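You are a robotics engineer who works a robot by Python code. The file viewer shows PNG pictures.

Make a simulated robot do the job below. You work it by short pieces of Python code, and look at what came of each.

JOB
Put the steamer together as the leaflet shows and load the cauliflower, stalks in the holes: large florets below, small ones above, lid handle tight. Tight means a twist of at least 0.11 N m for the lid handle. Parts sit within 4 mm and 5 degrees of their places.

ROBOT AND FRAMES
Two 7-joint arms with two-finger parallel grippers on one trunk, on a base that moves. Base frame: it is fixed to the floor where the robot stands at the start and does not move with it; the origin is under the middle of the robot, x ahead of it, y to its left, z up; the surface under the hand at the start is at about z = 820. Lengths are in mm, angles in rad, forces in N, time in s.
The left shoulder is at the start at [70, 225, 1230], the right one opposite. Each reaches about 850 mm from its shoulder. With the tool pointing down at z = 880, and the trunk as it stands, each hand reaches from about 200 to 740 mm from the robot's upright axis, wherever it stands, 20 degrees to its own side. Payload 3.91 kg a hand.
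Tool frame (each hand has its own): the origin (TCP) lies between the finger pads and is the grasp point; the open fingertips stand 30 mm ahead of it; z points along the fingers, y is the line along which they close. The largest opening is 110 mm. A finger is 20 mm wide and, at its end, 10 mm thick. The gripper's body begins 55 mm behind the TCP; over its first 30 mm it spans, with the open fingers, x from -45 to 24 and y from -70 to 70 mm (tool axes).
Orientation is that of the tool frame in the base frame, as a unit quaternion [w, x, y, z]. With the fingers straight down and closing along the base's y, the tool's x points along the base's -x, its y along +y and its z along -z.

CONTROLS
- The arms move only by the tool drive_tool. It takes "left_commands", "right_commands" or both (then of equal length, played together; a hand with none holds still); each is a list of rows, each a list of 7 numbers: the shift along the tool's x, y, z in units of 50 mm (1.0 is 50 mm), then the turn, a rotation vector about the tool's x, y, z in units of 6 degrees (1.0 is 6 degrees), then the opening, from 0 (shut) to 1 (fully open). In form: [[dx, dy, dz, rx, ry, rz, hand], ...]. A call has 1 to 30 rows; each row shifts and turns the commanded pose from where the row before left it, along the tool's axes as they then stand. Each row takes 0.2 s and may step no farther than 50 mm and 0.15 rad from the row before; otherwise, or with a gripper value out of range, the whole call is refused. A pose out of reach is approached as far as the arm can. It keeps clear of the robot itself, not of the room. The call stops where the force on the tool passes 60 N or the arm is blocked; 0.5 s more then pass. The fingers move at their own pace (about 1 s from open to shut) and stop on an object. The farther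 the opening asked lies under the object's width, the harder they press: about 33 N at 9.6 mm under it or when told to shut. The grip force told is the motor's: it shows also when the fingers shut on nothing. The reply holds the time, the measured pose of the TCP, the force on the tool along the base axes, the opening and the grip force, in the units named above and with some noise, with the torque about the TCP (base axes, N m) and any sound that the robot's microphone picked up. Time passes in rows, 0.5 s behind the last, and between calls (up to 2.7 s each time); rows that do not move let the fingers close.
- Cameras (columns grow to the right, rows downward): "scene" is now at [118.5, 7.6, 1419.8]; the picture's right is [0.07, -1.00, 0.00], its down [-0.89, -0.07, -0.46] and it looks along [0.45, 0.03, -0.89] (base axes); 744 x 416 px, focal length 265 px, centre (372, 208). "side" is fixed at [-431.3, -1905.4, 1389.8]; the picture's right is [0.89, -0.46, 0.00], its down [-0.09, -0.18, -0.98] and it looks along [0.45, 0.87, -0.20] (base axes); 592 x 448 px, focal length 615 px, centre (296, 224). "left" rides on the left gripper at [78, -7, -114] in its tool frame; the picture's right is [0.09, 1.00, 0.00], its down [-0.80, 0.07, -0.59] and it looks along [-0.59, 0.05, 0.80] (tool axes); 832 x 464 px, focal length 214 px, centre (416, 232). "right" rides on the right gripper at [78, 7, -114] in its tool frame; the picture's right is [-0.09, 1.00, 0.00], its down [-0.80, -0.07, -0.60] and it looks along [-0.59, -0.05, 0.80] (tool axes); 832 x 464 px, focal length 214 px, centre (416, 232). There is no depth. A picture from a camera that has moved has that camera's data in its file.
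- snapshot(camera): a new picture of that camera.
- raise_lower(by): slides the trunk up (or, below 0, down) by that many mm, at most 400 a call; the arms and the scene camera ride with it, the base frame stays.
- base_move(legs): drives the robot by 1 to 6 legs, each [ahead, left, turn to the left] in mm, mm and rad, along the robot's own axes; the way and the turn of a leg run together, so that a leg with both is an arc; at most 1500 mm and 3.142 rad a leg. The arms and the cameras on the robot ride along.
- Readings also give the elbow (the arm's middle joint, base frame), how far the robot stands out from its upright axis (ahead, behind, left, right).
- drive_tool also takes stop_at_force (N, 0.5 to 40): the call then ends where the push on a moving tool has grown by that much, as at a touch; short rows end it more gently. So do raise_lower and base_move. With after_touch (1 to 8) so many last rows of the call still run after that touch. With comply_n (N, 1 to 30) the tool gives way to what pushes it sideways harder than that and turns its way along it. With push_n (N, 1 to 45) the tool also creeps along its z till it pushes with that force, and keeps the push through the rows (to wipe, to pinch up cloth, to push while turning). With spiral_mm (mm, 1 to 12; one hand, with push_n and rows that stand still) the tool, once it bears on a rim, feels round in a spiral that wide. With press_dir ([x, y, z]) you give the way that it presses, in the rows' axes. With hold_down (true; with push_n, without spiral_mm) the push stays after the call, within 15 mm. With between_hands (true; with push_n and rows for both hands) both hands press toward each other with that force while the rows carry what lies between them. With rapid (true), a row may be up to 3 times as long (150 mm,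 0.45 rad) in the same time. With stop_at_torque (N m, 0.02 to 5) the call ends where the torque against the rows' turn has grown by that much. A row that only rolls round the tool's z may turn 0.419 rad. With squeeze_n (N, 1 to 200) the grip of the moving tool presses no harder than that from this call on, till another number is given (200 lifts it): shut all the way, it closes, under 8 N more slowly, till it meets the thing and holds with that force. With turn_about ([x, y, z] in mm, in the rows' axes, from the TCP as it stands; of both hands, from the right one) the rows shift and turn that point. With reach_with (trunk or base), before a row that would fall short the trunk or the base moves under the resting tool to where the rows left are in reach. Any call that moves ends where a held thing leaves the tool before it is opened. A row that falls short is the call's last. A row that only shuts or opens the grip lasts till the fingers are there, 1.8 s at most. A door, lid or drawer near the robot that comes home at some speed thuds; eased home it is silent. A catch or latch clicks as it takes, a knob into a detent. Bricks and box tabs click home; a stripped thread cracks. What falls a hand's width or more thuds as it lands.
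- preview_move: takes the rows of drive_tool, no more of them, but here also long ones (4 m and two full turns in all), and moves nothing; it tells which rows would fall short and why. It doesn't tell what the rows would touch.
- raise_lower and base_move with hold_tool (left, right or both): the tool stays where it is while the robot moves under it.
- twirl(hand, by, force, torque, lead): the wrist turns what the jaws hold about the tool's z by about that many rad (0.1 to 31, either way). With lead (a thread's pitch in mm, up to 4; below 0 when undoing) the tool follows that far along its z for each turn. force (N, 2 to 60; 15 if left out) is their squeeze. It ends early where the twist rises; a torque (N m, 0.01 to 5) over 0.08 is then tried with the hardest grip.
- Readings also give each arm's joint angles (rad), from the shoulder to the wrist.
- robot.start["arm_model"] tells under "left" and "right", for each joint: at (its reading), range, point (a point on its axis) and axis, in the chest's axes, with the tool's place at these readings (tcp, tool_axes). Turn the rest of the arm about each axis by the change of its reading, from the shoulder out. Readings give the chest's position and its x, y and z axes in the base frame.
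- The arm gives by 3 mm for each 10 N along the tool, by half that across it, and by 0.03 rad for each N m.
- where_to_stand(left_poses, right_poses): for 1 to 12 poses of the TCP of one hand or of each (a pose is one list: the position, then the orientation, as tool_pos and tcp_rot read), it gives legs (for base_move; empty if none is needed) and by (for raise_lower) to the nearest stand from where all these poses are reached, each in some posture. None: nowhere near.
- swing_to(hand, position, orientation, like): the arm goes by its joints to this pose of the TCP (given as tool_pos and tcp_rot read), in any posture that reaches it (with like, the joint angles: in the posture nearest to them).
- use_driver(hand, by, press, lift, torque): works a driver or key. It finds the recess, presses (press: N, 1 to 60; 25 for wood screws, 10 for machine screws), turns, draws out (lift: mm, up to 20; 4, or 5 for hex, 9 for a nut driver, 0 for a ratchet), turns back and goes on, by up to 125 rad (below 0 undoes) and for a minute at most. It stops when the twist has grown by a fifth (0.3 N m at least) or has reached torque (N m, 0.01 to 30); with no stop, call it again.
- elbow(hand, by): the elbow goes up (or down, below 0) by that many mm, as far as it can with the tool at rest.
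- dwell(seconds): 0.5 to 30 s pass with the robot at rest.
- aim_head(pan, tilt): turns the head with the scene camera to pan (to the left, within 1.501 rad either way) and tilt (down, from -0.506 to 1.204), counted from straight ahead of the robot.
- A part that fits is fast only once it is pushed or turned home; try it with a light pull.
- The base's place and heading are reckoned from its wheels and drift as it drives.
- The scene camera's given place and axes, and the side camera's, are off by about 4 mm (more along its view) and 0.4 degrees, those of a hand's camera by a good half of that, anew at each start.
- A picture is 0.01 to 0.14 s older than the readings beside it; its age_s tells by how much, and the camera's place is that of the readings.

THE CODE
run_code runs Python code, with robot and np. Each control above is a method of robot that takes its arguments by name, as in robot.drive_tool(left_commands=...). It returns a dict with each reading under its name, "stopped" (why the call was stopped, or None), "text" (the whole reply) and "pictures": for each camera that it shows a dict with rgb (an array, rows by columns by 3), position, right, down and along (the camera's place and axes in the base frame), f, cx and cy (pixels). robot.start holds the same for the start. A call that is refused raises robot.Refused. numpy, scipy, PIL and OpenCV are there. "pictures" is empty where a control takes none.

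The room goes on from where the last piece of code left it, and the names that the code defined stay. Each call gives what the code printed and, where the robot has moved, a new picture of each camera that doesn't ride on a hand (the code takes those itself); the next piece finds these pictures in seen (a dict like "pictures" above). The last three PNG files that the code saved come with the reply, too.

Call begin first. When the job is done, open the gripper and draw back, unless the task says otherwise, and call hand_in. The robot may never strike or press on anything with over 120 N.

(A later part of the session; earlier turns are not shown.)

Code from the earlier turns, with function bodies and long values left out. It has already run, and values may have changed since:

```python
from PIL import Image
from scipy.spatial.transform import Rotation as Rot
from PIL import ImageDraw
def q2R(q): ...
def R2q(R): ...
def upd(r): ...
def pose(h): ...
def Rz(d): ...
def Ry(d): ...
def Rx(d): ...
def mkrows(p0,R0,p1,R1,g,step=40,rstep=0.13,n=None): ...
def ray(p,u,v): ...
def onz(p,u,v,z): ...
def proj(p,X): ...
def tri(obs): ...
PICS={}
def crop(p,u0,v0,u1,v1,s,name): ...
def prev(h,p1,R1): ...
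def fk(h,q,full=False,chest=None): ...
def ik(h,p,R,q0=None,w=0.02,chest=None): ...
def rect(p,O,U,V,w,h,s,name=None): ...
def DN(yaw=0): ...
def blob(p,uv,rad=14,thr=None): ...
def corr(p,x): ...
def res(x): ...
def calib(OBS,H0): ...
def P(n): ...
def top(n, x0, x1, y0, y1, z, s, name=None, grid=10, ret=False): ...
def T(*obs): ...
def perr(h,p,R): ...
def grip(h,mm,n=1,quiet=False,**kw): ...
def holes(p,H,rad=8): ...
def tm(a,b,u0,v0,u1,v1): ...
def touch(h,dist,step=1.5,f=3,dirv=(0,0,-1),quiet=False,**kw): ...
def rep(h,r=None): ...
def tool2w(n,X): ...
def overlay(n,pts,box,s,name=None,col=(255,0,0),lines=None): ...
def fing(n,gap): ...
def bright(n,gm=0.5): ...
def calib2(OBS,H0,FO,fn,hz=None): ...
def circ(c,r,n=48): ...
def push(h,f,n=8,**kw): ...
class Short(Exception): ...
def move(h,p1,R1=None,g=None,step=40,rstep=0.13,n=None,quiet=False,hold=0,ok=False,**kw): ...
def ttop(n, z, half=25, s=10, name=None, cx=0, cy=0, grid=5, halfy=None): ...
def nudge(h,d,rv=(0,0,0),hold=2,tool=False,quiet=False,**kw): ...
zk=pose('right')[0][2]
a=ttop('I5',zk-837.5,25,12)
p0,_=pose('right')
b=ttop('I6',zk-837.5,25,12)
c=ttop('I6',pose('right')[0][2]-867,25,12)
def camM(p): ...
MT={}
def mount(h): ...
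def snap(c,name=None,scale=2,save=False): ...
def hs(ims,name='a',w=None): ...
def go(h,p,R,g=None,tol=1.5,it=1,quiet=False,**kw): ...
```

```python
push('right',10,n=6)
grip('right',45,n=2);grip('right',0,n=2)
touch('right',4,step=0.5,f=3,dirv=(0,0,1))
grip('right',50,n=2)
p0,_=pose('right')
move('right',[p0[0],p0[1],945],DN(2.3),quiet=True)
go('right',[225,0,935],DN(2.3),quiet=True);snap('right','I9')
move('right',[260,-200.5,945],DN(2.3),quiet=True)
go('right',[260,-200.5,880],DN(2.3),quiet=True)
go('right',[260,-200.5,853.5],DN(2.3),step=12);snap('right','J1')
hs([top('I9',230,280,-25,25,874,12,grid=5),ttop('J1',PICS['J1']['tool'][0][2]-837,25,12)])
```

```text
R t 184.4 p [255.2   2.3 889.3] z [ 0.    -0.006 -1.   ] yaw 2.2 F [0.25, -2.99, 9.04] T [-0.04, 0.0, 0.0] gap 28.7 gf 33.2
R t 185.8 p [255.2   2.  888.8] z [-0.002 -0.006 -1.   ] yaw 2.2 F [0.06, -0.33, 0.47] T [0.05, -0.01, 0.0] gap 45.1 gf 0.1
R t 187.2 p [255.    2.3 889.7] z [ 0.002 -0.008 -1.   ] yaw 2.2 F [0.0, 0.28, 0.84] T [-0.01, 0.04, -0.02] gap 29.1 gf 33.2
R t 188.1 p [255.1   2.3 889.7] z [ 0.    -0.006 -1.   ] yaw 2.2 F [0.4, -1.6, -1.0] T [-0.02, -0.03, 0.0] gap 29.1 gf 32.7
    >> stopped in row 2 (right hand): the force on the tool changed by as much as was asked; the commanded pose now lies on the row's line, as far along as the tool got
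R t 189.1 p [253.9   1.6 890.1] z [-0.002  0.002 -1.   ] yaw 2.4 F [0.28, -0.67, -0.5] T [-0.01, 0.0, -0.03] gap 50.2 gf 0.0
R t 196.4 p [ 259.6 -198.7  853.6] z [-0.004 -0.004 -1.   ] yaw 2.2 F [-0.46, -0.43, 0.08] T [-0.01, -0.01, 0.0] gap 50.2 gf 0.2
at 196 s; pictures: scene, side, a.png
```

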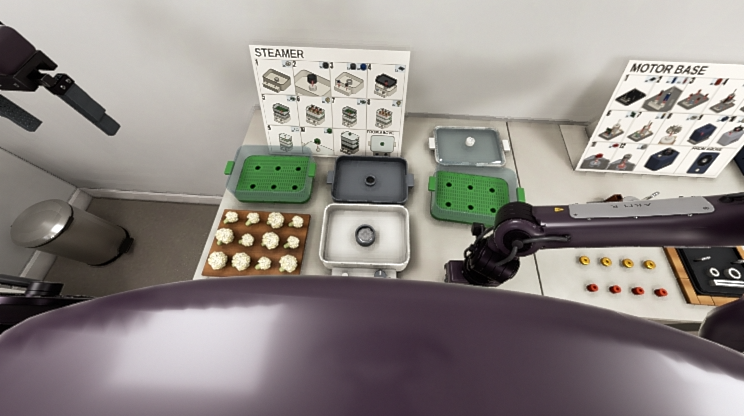

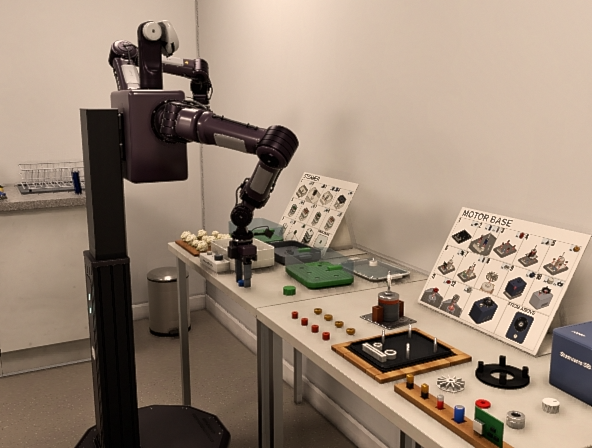

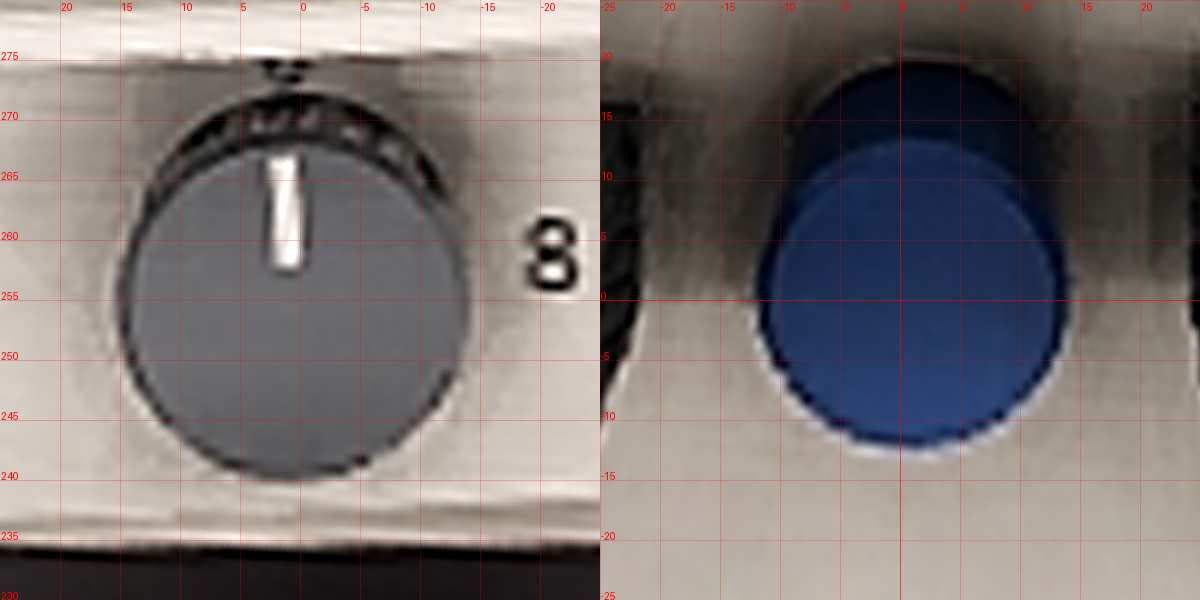

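```python
grip('right',0,n=2)
zk=pose('right')[0][2]
p0,_=pose('right')
move('right',[p0[0],p0[1],950],DN(2.3),quiet=True)
move('right',[252,84.5,950],DN(2.3),quiet=True)
go('right',[250,84.5,955],DN(2.3))
snap('right','J2');print(PICS['J2']['tool'])
hs([ttop(bright('J2',.6),zk-837,25,14),top('J2',227,277,60,110,867,14,grid=5)])
```

```text
R t 197.6 p [ 259.6 -198.9  855. ] z [-0.008  0.002 -1.   ] yaw 2.3 F [-0.1, 0.03, 0.05] T [0.0, 0.0, 0.02] gap 25.9 gf 33.4
R t 201.6 p [249.9  84.9 956. ] z [ 0.002 -0.002 -1.   ] yaw 2.4 F [-0.08, -0.1, 0.25] T [-0.03, -0.03, -0.01] gap 25.9 gf 32.6
(array([249.606,  84.083, 955.705]), array([[ 0.999,  0.039,  0.004],
       [ 0.039, -0.999, -0.001],
       [ 0.004,  0.001, -1.   ]]))
at 202 s; pictures: scene, side, a.png
```

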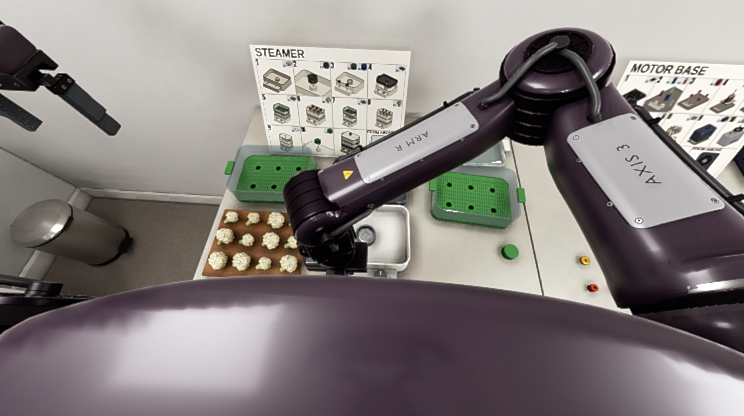

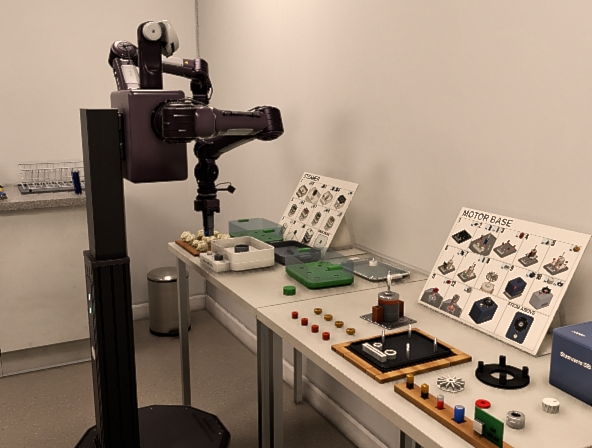

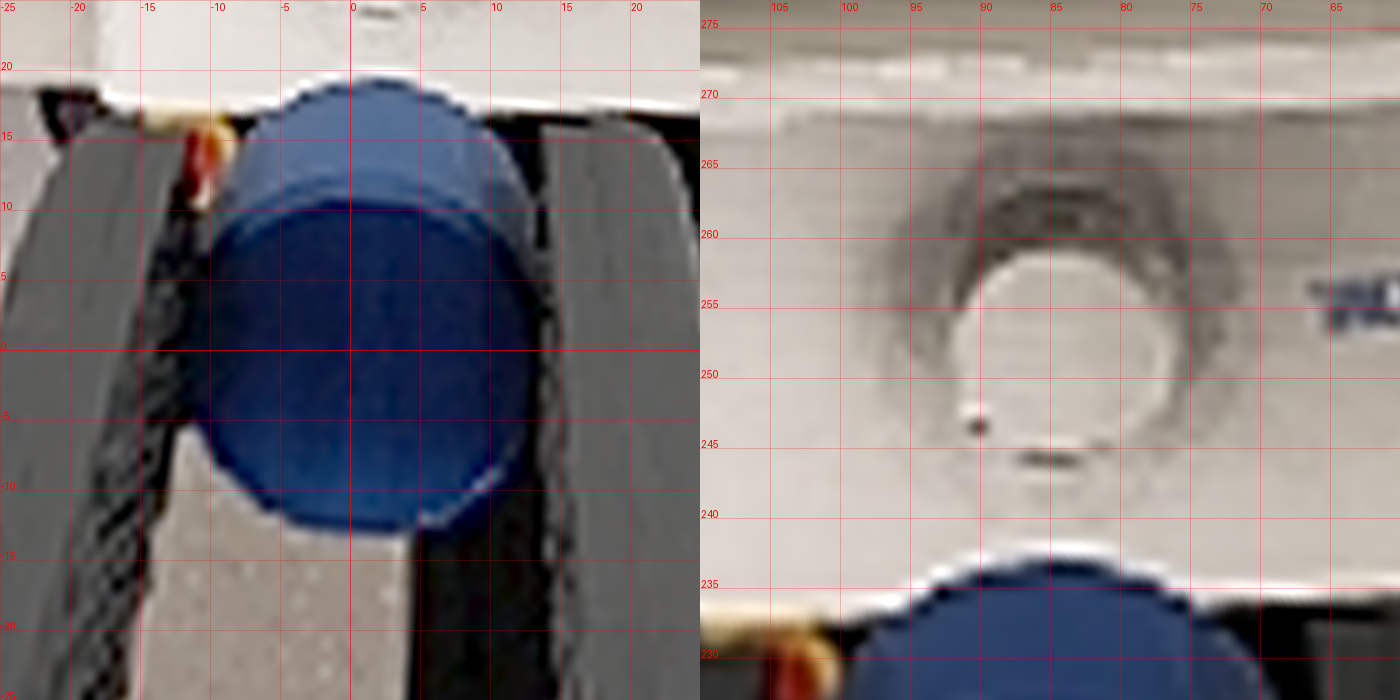

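```python
go('right',[252.6,85.3,910],DN(2.3),step=15)
print(snap('right')['tool'][0])
touch('right',24,step=1,f=4)
print(snap('right','J3')['tool'][0])
overlay('J3',[],(340,120,500,260),6,'a');
```

```text
R t 203.6 p [251.   85.6 909.8] z [-0.002  0.002 -1.   ] yaw 2.1 F [0.27, 0.07, 0.12] T [-0.01, -0.01, 0.0] gap 25.9 gf 33.1
[253.312  86.409 909.842]
R t 208.6 p [253.1  86.2 888.5] z [-0.002  0.002 -1.   ] yaw 2.1 F [-0.2, 0.0, -0.7] T [0.03, -0.01, 0.01] gap 25.9 gf 33.3
    >> stopped in row 23 (right hand): the force on the tool changed by as much as was asked; the commanded pose now lies on the row's line, as far along as the tool got
[253.539  84.04  889.964]
at 209 s; pictures: scene, side, a.png
```

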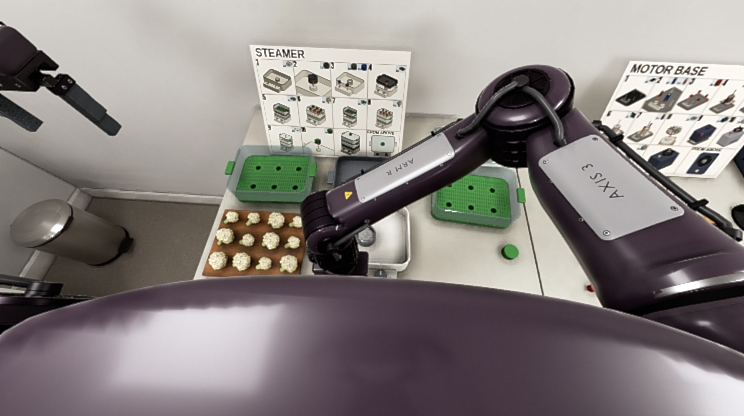

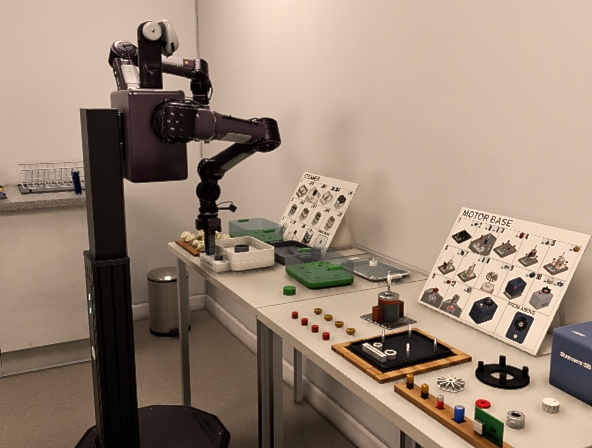

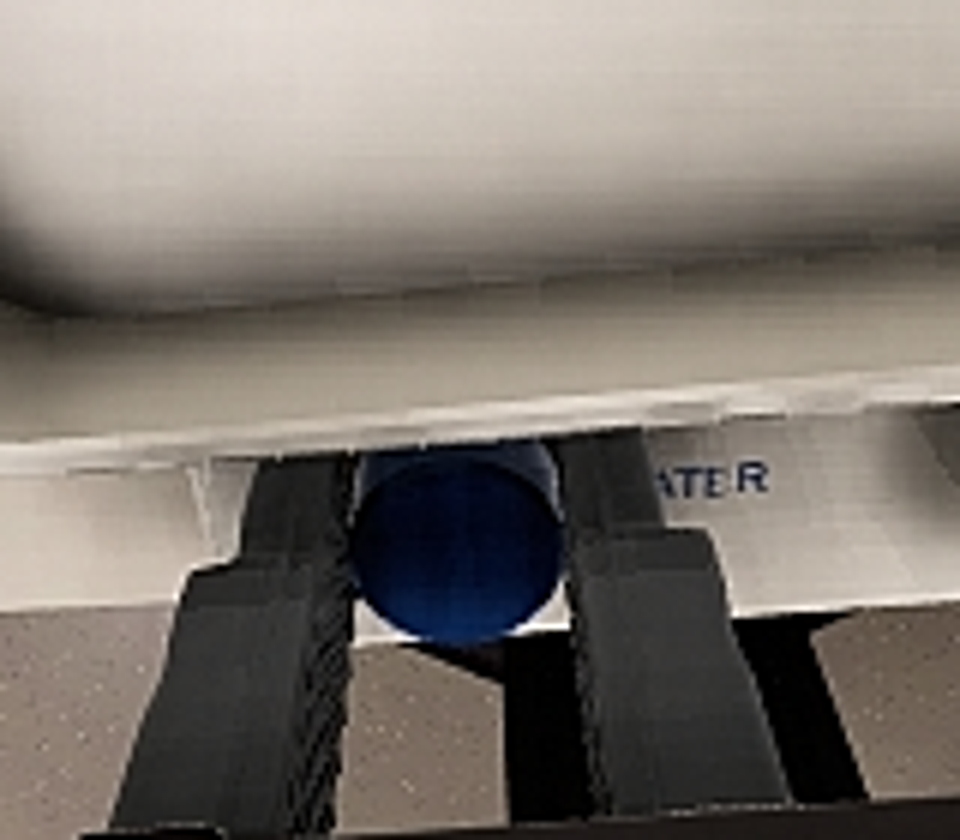

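```python
push('right',10,n=6)
push('right',22,n=8)
grip('right',40,n=2);grip('right',0,n=2)
touch('right',3,step=0.5,f=3,dirv=(0,0,1))
```

```text
R t 210.0 p [253.1  86.2 888.2] z [-0.002  0.004 -1.   ] yaw 2.1 F [0.12, 1.01, 9.69] T [0.01, 0.06, 0.02] gap 25.9 gf 33.6
    >> heard: snap
R t 211.8 p [250.4  85.1 885. ] z [-0.01   0.002 -1.   ] yaw 2.2 F [-3.11, -0.75, 18.13] T [-0.08, 0.17, 0.0] gap 25.9 gf 33.1
R t 213.8 p [253.1  85.3 888.3] z [-0.012  0.002 -1.   ] yaw 2.2 F [0.39, 0.43, -0.87] T [0.0, 0.01, -0.02] gap 40.0 gf 0.1
R t 214.8 p [253.1  85.7 888.8] z [-0.01   0.002 -1.   ] yaw 2.1 F [-0.15, 0.43, 0.57] T [-0.02, -0.02, 0.0] gap 25.9 gf 33.5
R t 215.7 p [252.3  84.7 888.7] z [-0.01   0.002 -1.   ] yaw 1.9 F [0.8, 0.2, 0.8] T [0.05, 0.01, 0.03] gap 25.9 gf 33.2
    >> heard: pop | stopped in row 2 (right hand): the force on the tool changed by as much as was asked; the commanded pose now lies on the row's line, as far along as the tool got
at 216 s; pictures: scene, side
```

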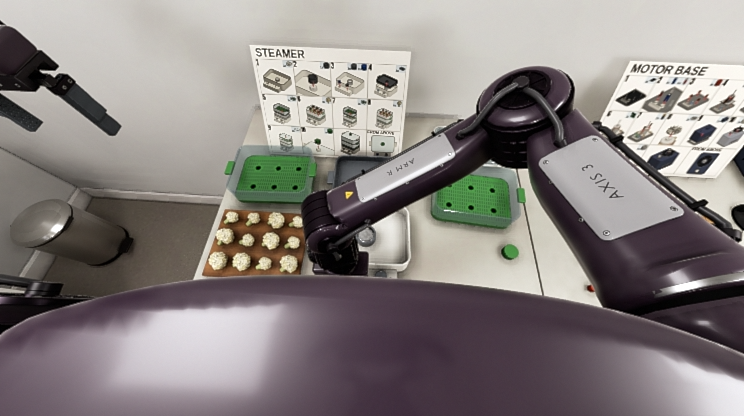

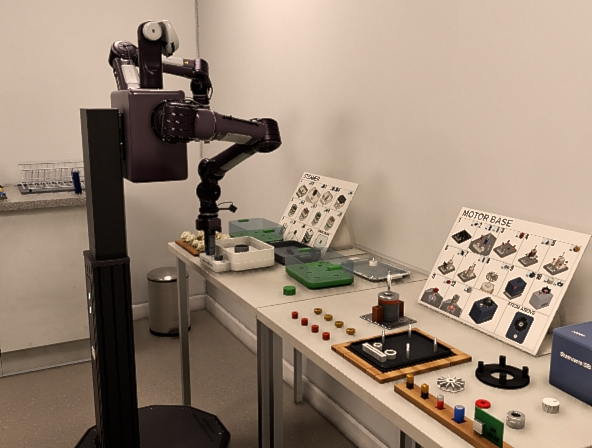

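```python
push('right',10,n=7)
grip('right',45,n=2)
p0,_=pose('right')
move('right',[p0[0],p0[1],945],DN(2.3))
go('right',[228,42,935],DN(2.3),quiet=True,g=1);snap('right','J4',save=True)
top('J4',215,300,-40,130,873,9,'a');
```

```text
R t 217.2 p [252.2  84.5 888.3] z [-0.002  0.002 -1.   ] yaw 2.2 F [0.56, 0.92, 9.28] T [0.02, 0.04, 0.01] gap 25.9 gf 32.8
R t 218.6 p [252.3  84.9 887.7] z [-0.002 -0.    -1.   ] yaw 1.9 F [-0.03, 0.32, 0.15] T [0.03, 0.02, -0.02] gap 45.1 gf 0.0
    >> heard: snap
R t 219.6 p [252.8  82.8 942.8] z [-0.002  0.002 -1.   ] yaw 2.6 F [0.4, 0.9, 0.7] T [0.04, -0.01, 0.02] gap 45.1 gf 0.1
at 221 s; pictures: scene, side, J4.png, a.png
```

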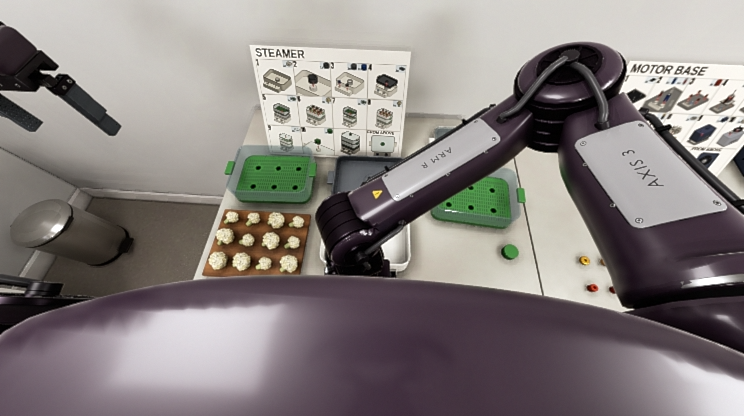

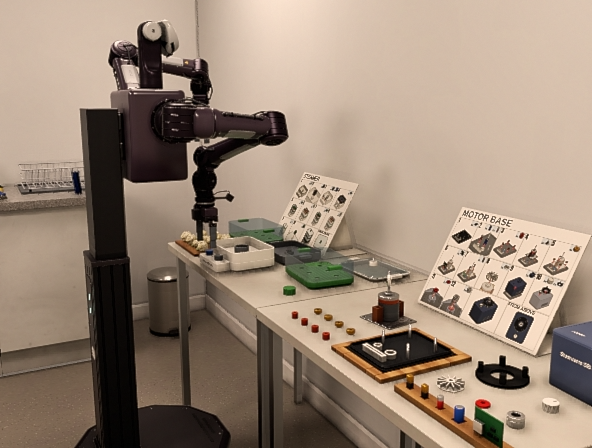

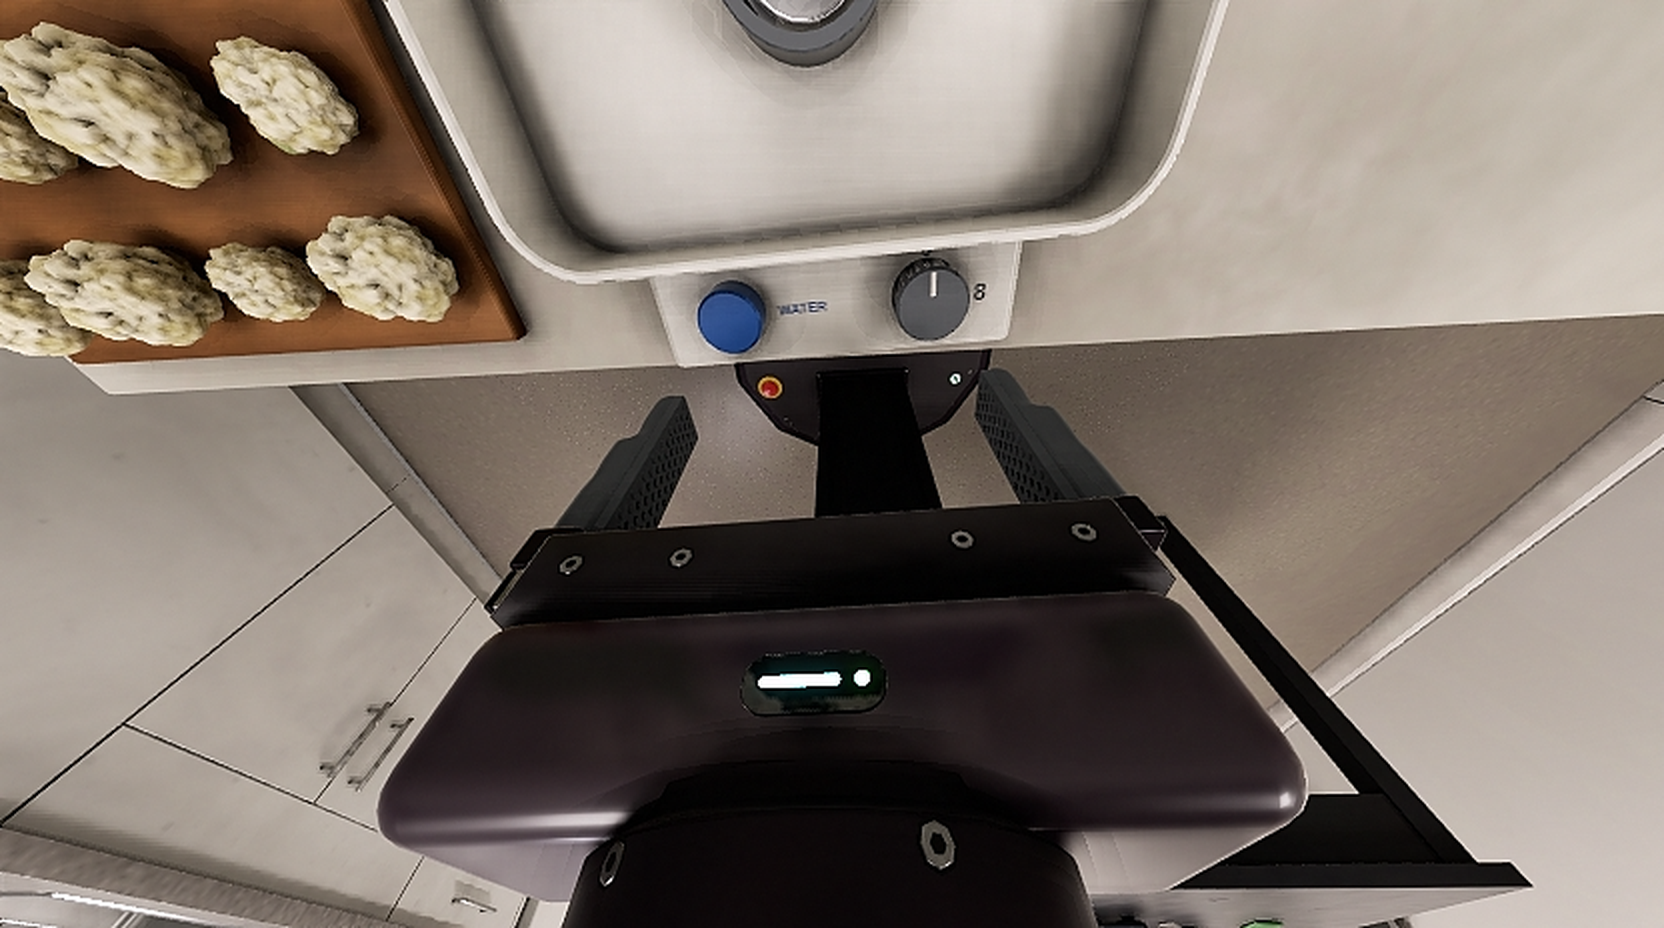

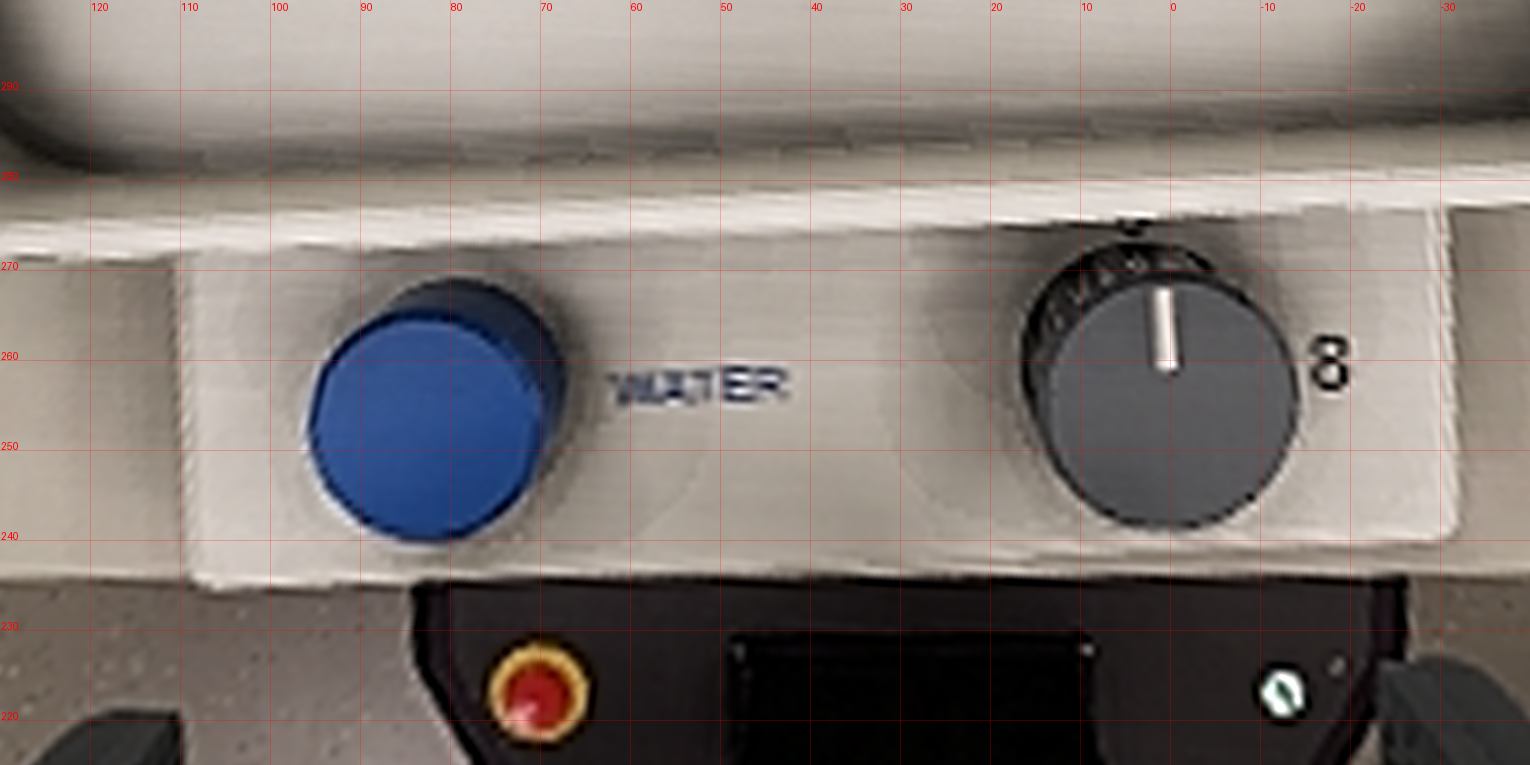

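```python
move('right',[380,20,1080],DN(2),quiet=True)
upd(robot.raise_lower(by=-90));rep('right')
go('right',[490,45,960],DN(0),quiet=True);snap('right','K1',save=True)
go('right',[520,-40,960],DN(0),quiet=True);snap('right','K2')
go('right',[520,120,960],DN(0),quiet=True);snap('right','K3')
def rgb3(ns,box,z,s):
    return np.dstack([np.array(top(n,*box,z,s,grid=0))[...,1] for n in ns])
hs([rgb3(['K1','K2','K3'],(440,640,-90,190),z,2.8) for z in(845,850,855,860)],w=2)
```

```text
R t 224.6 p [378.4  21.9 990.6] z [-0.002 -0.002 -1.   ] yaw 2.1 F [-0.2, 0.3, -0.4] T [0.02, 0.0, 0.01] gap 109.4 gf 0.2
at 231 s; pictures: scene, side, K1.png, a.png
```

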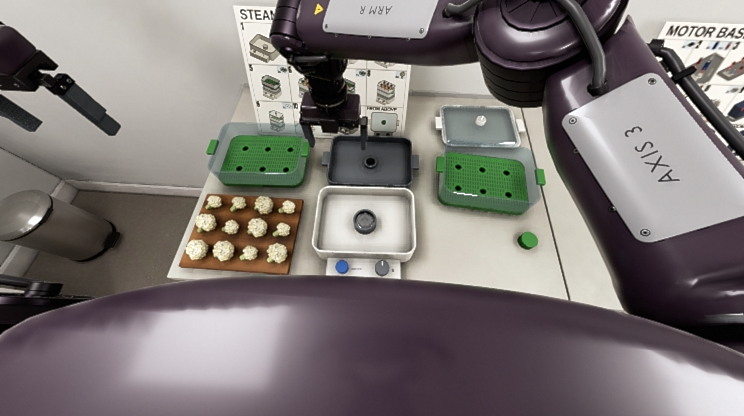

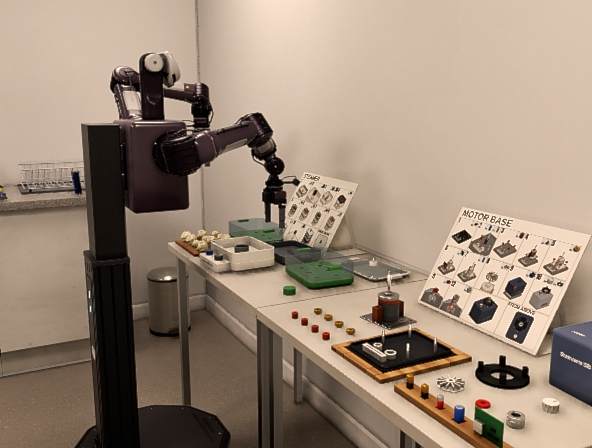

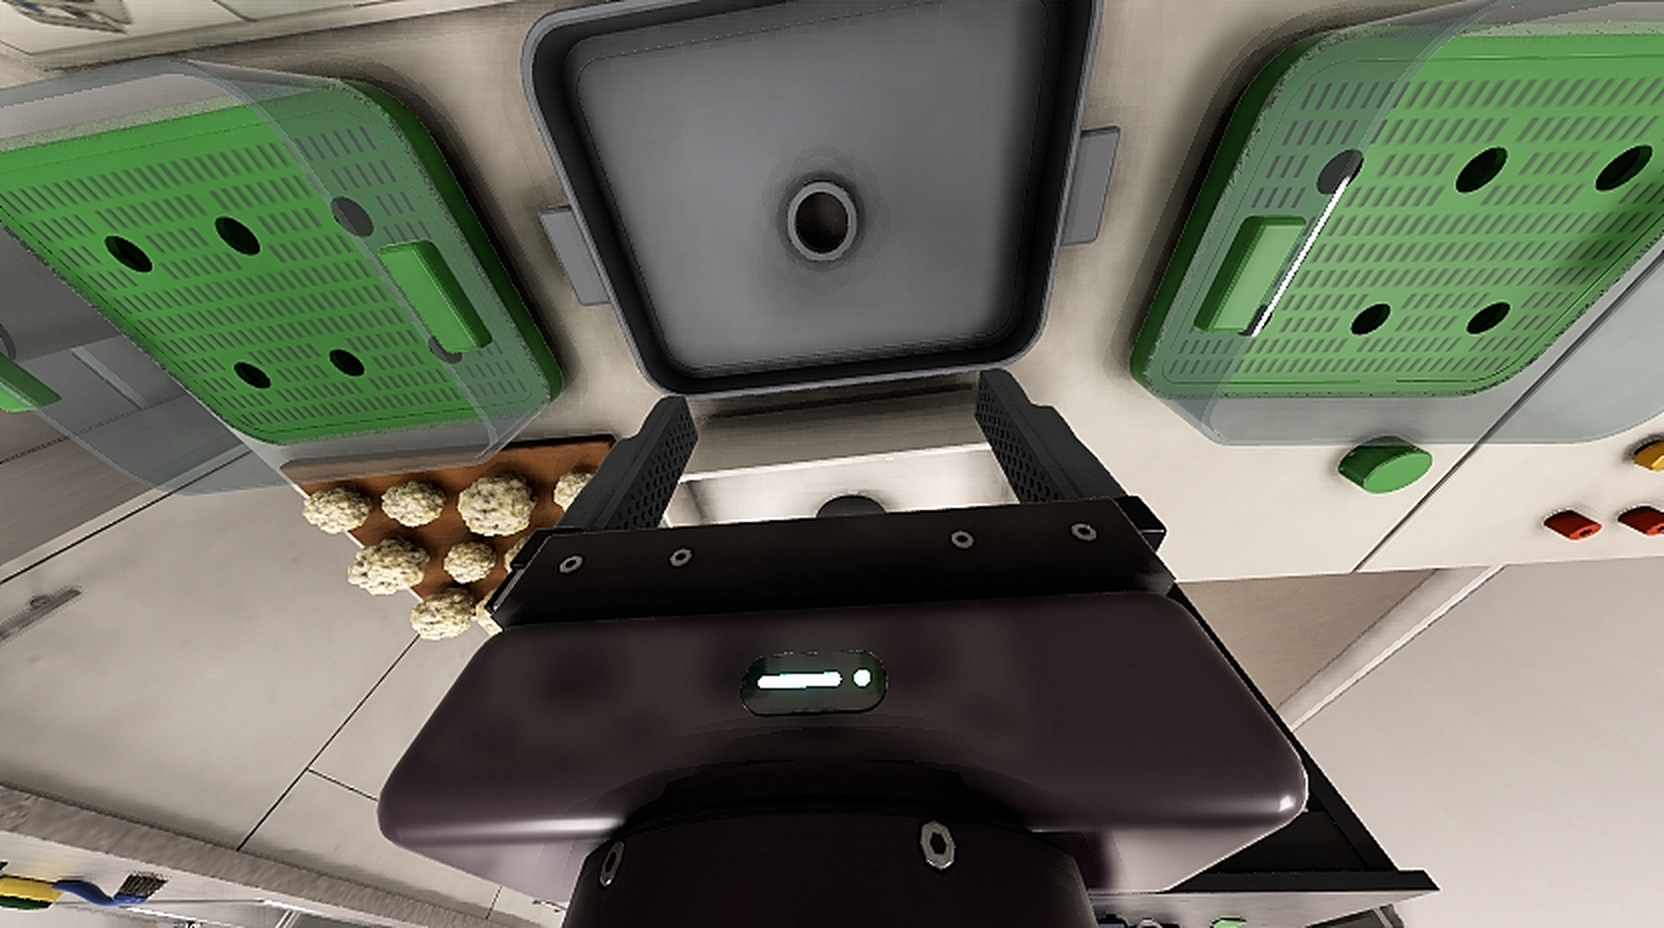

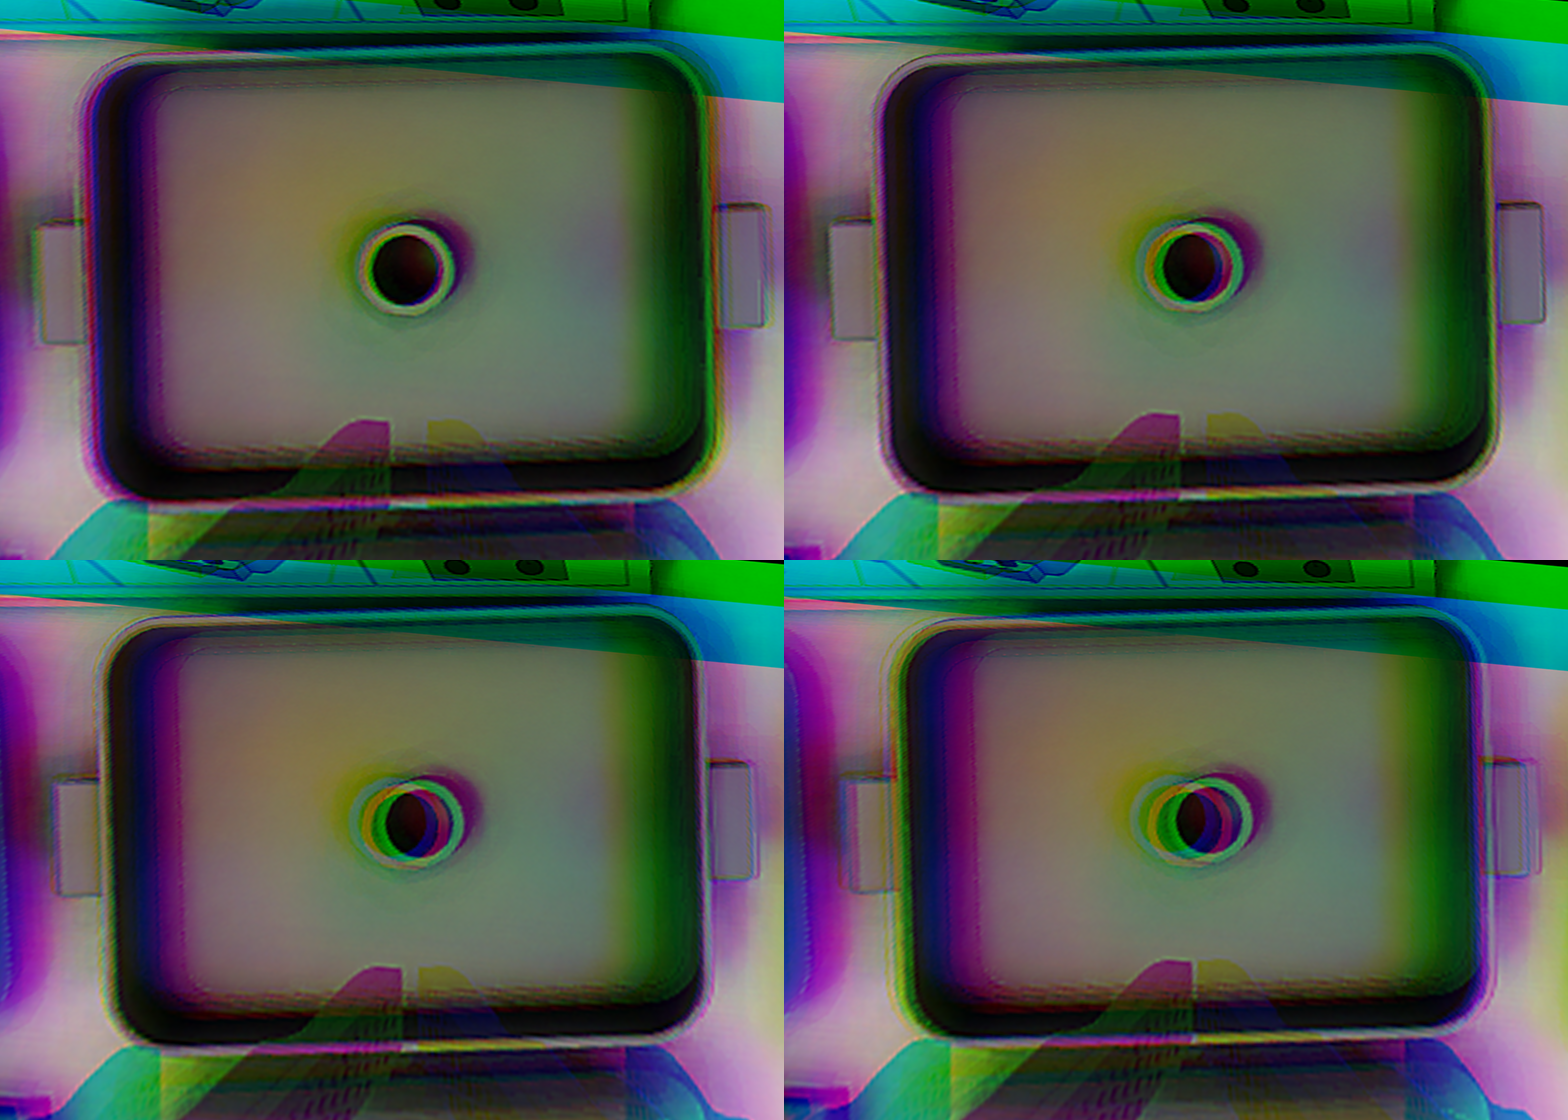

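```python
def rr(cx,cy,yaw,z,L=220,W=160,r=25,n=8):
    pts=[]
    for k,(sx,sy) in enumerate([(1,1),(-1,1),(-1,-1),(1,-1)]):
        for a in np.linspace(k*np.pi/2,(k+1)*np.pi/2,n):
            pts.append([sx*(W/2-r)+r*np.cos(a),sy*(L/2-r)+r*np.sin(a),0])
    pts.append(pts[0]);return np.array(pts)@Rz(yaw).T+[cx,cy,z]
def topo(n,box,z,s,lines,name=None,grid=10,col=(0,255,255)):
    I=top(n,*box,z,s,grid=grid);d=ImageDraw.Draw(I)
    for L in lines: d.line([((box[3]-p[1])*s,(box[1]-p[0])*s) for p in L],fill=col,width=1)
    if name: I.save(name+'.png')
    return I
go('right',[543.5,44.5,915],DN(1.5),g=55/110);snap('right','K4')
topo('K2',(450,640,-90,190),853,5.5,[rr(543,44.5,1.5,853)],'b')
go('right',[543.5,44.5,872],DN(1.5),step=15)
touch('right',20,step=1,f=3)
snap('right','K5')
hs([top('K4',518,568,20,70,844,12,grid=5),ttop('K5',PICS['K5']['tool'][0][2]-845,25,12)])
```

```text
R t 233.5 p [543.9  45.9 915.6] z [ 0.004  0.002 -1.   ] yaw 1.8 F [-0.05, 0.14, -0.19] T [0.03, -0.02, -0.04] gap 54.6 gf 0.1
R t 235.2 p [544.2  44.2 871.2] z [-0.008 -0.    -1.   ] yaw 1.4 F [0.12, 0.22, -0.17] T [0.02, -0.02, -0.02] gap 54.6 gf 0.0
R t 238.1 p [545.6  44.9 862.2] z [-0.006 -0.    -1.   ] yaw 1.4 F [-0.6, -0.3, -0.3] T [0.02, 0.03, -0.01] gap 54.6 gf 0.0
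    >> stopped in row 12 (right hand): the force on the tool changed by as much as was asked; the commanded pose now lies on the row's line, as far along as the tool got
at 238 s; pictures: scene, side, b.png, a.png
```

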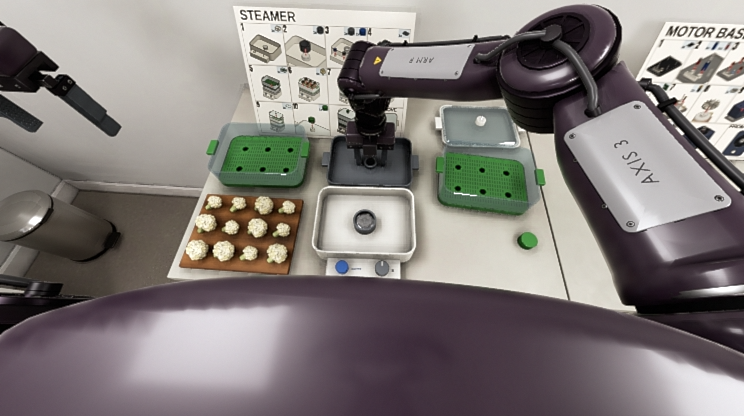

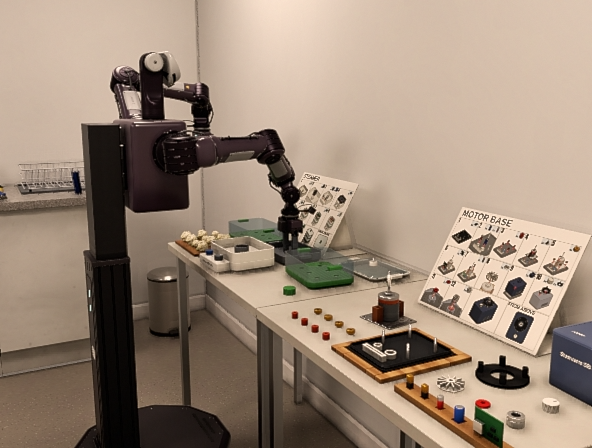

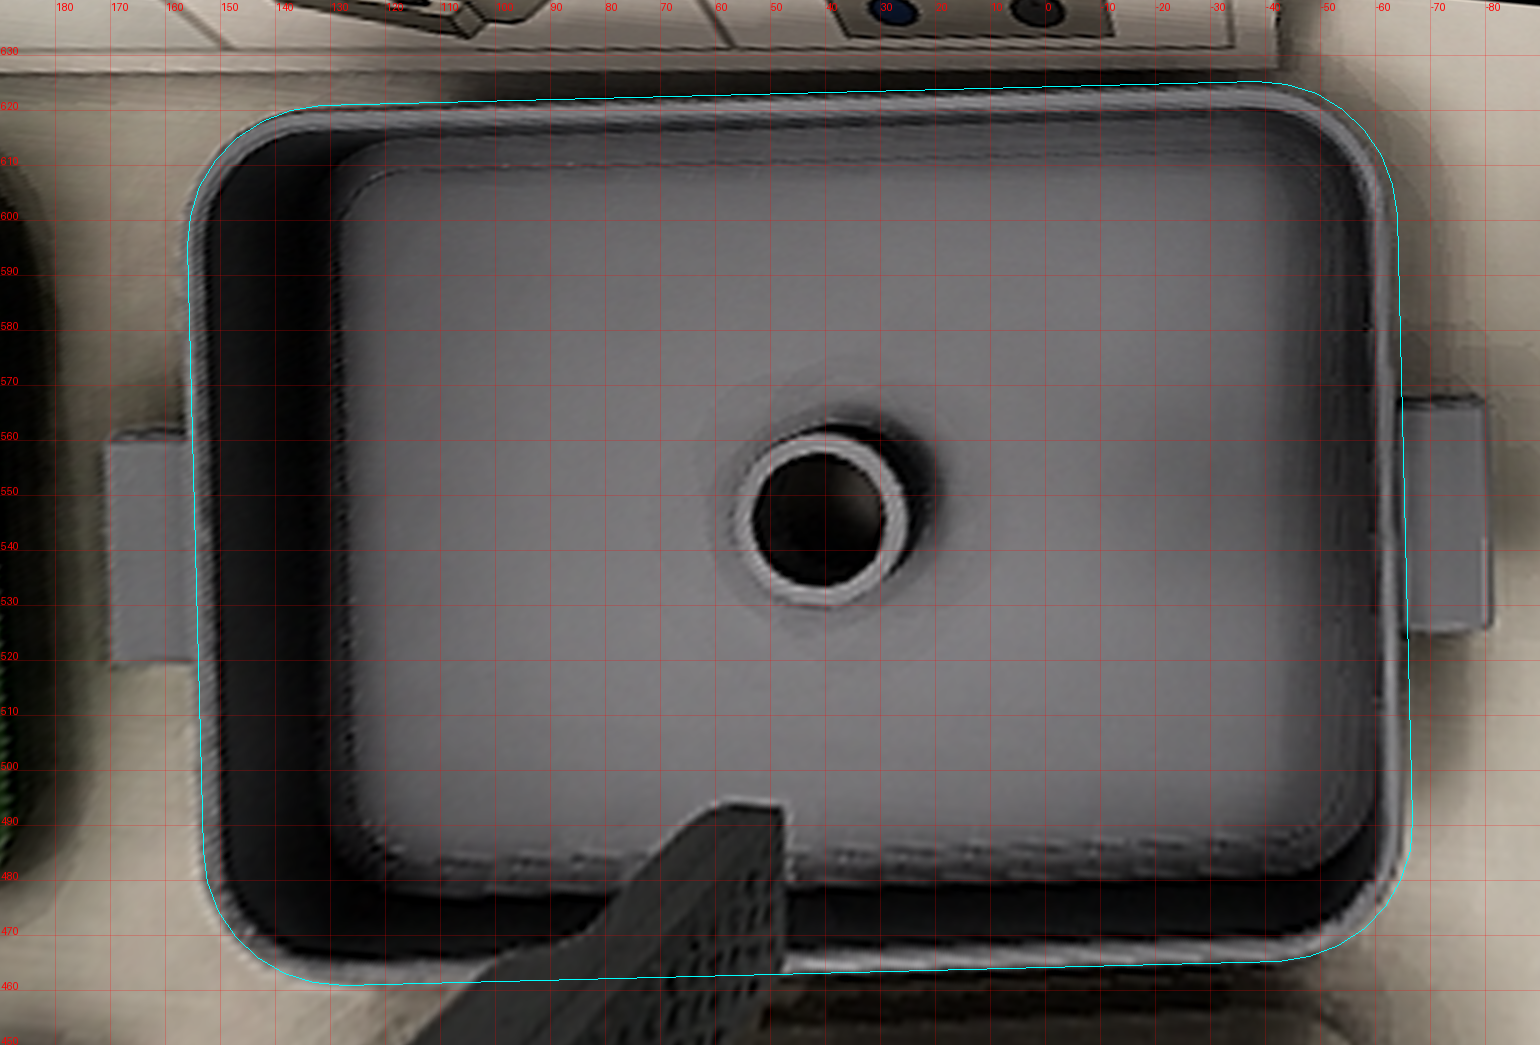

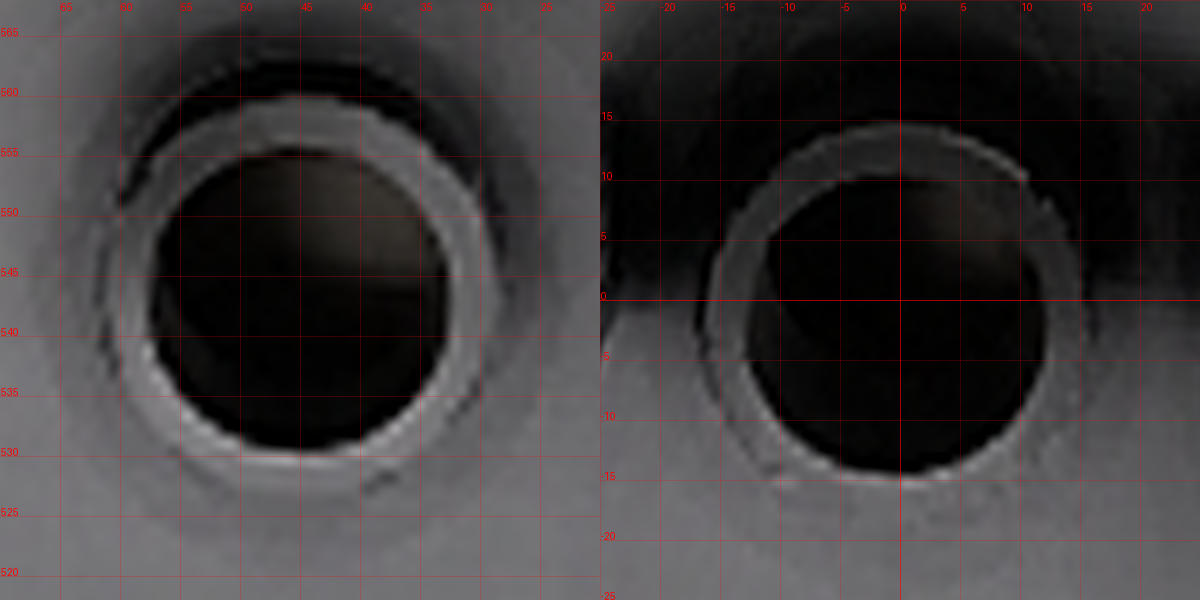

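```python
nudge('right',[-1.5,0,-3],tool=True)
grip('right',0,n=2)
zt=pose('right')[0][2]
snap('right','K6')
p0,_=pose('right')
move('right',[p0[0],p0[1],885],DN(1.5),step=6,hold=3)
snap('right','K7')
hs([ttop(n,zt-853,105,3,halfy=135,grid=10) for n in('K6','K7')])
```

```text
R t 238.7 p [543.9  46.  865.9] z [-0.006 -0.    -1.   ] yaw 1.3 F [0.4, 0.07, 0.26] T [0.0, -0.01, 0.01] gap 54.6 gf 0.1
R t 239.7 p [543.7  45.5 865.8] z [-0.004  0.004 -1.   ] yaw 1.4 F [-0.01, 0.09, 0.24] T [0.07, -0.1, -0.02] gap 33.3 gf 33.2
R t 241.2 p [543.7  43.7 885. ] z [ 0.    -0.002 -1.   ] yaw 1.4 F [0.23, -0.19, -1.06] T [0.0, 0.01, 0.02] gap 33.3 gf 32.5
at 241 s; pictures: scene, side, a.png
```

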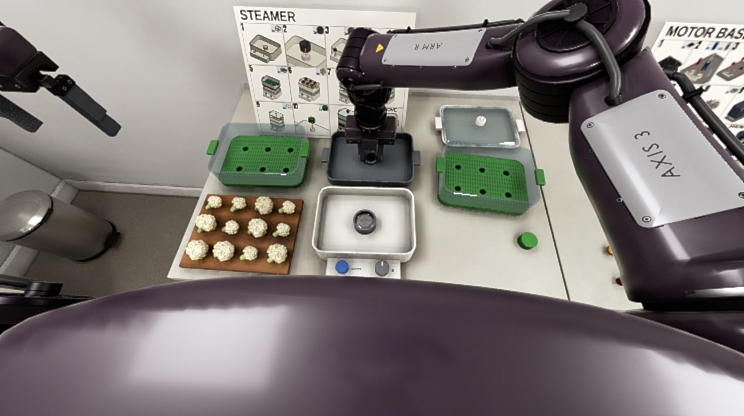

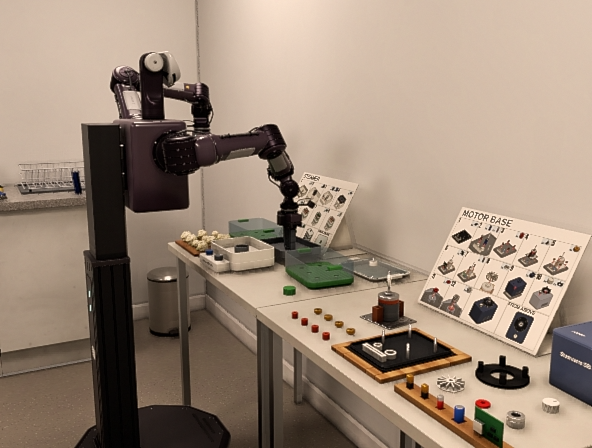

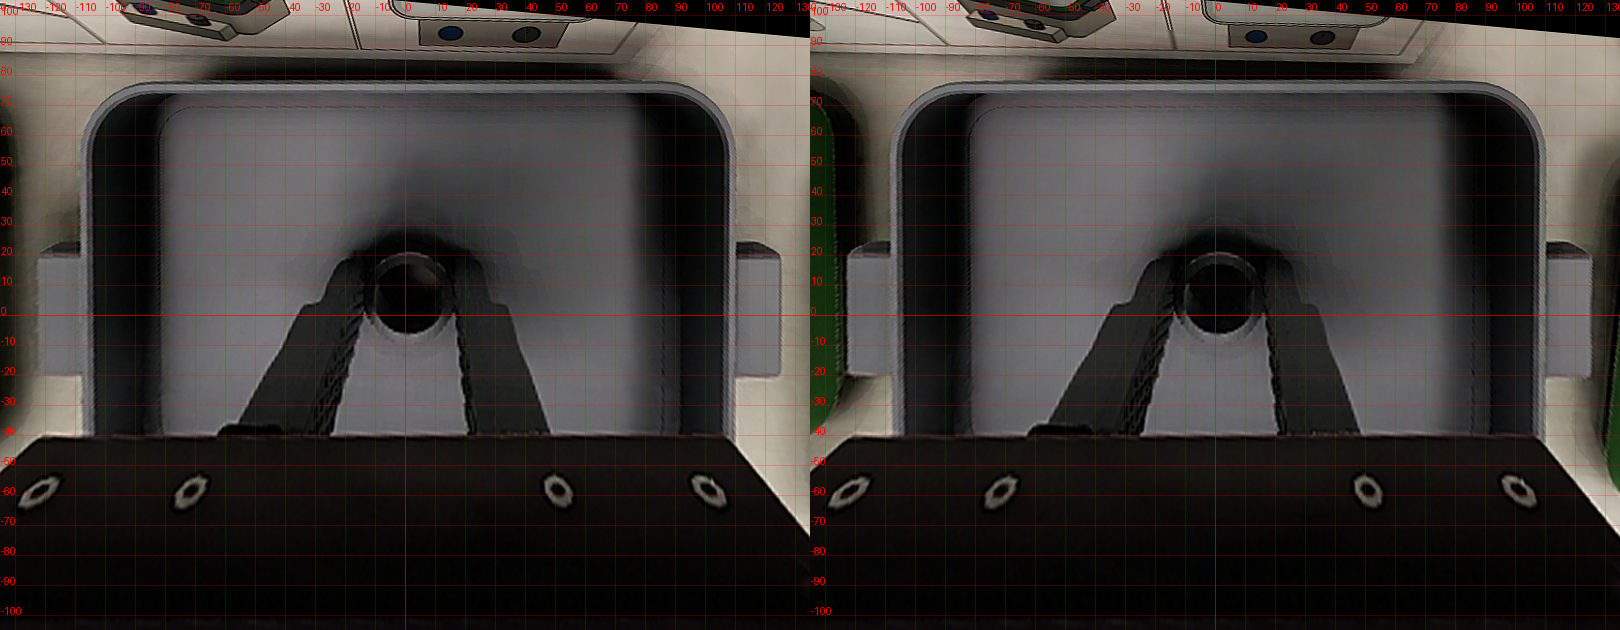

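```python
move('right',[540,44.5,965],DN(1.5),step=25,quiet=True)
move('right',[356.3,44.5,965],DN(2.3),step=25,quiet=True)
go('right',[356.3,44.5,945],DN(2.3),step=10)
snap('right','K8',save=True)
t=PICS['K8']['tool'][0];print(t)
touch('right',30,step=1,f=3)
snap('right','K9')
```

```text
R t 245.9 p [356.9  44.4 944.9] z [-0.     0.006 -1.   ] yaw 2.2 F [0.33, 0.24, -1.35] T [-0.03, 0.03, -0.02] gap 33.3 gf 33.1
[357.517  44.744 944.428]
R t 251.0 p [358.8  44.8 926.2] z [-0.002  0.006 -1.   ] yaw 2.2 F [-0.6, -0.1, -2.0] T [-0.01, -0.03, -0.02] gap 33.3 gf 32.6
    >> stopped in row 23 (right hand): the force on the tool changed by as much as was asked; the commanded pose now lies on the row's line, as far along as the tool got
at 251 s; pictures: scene, side, K8.png
```

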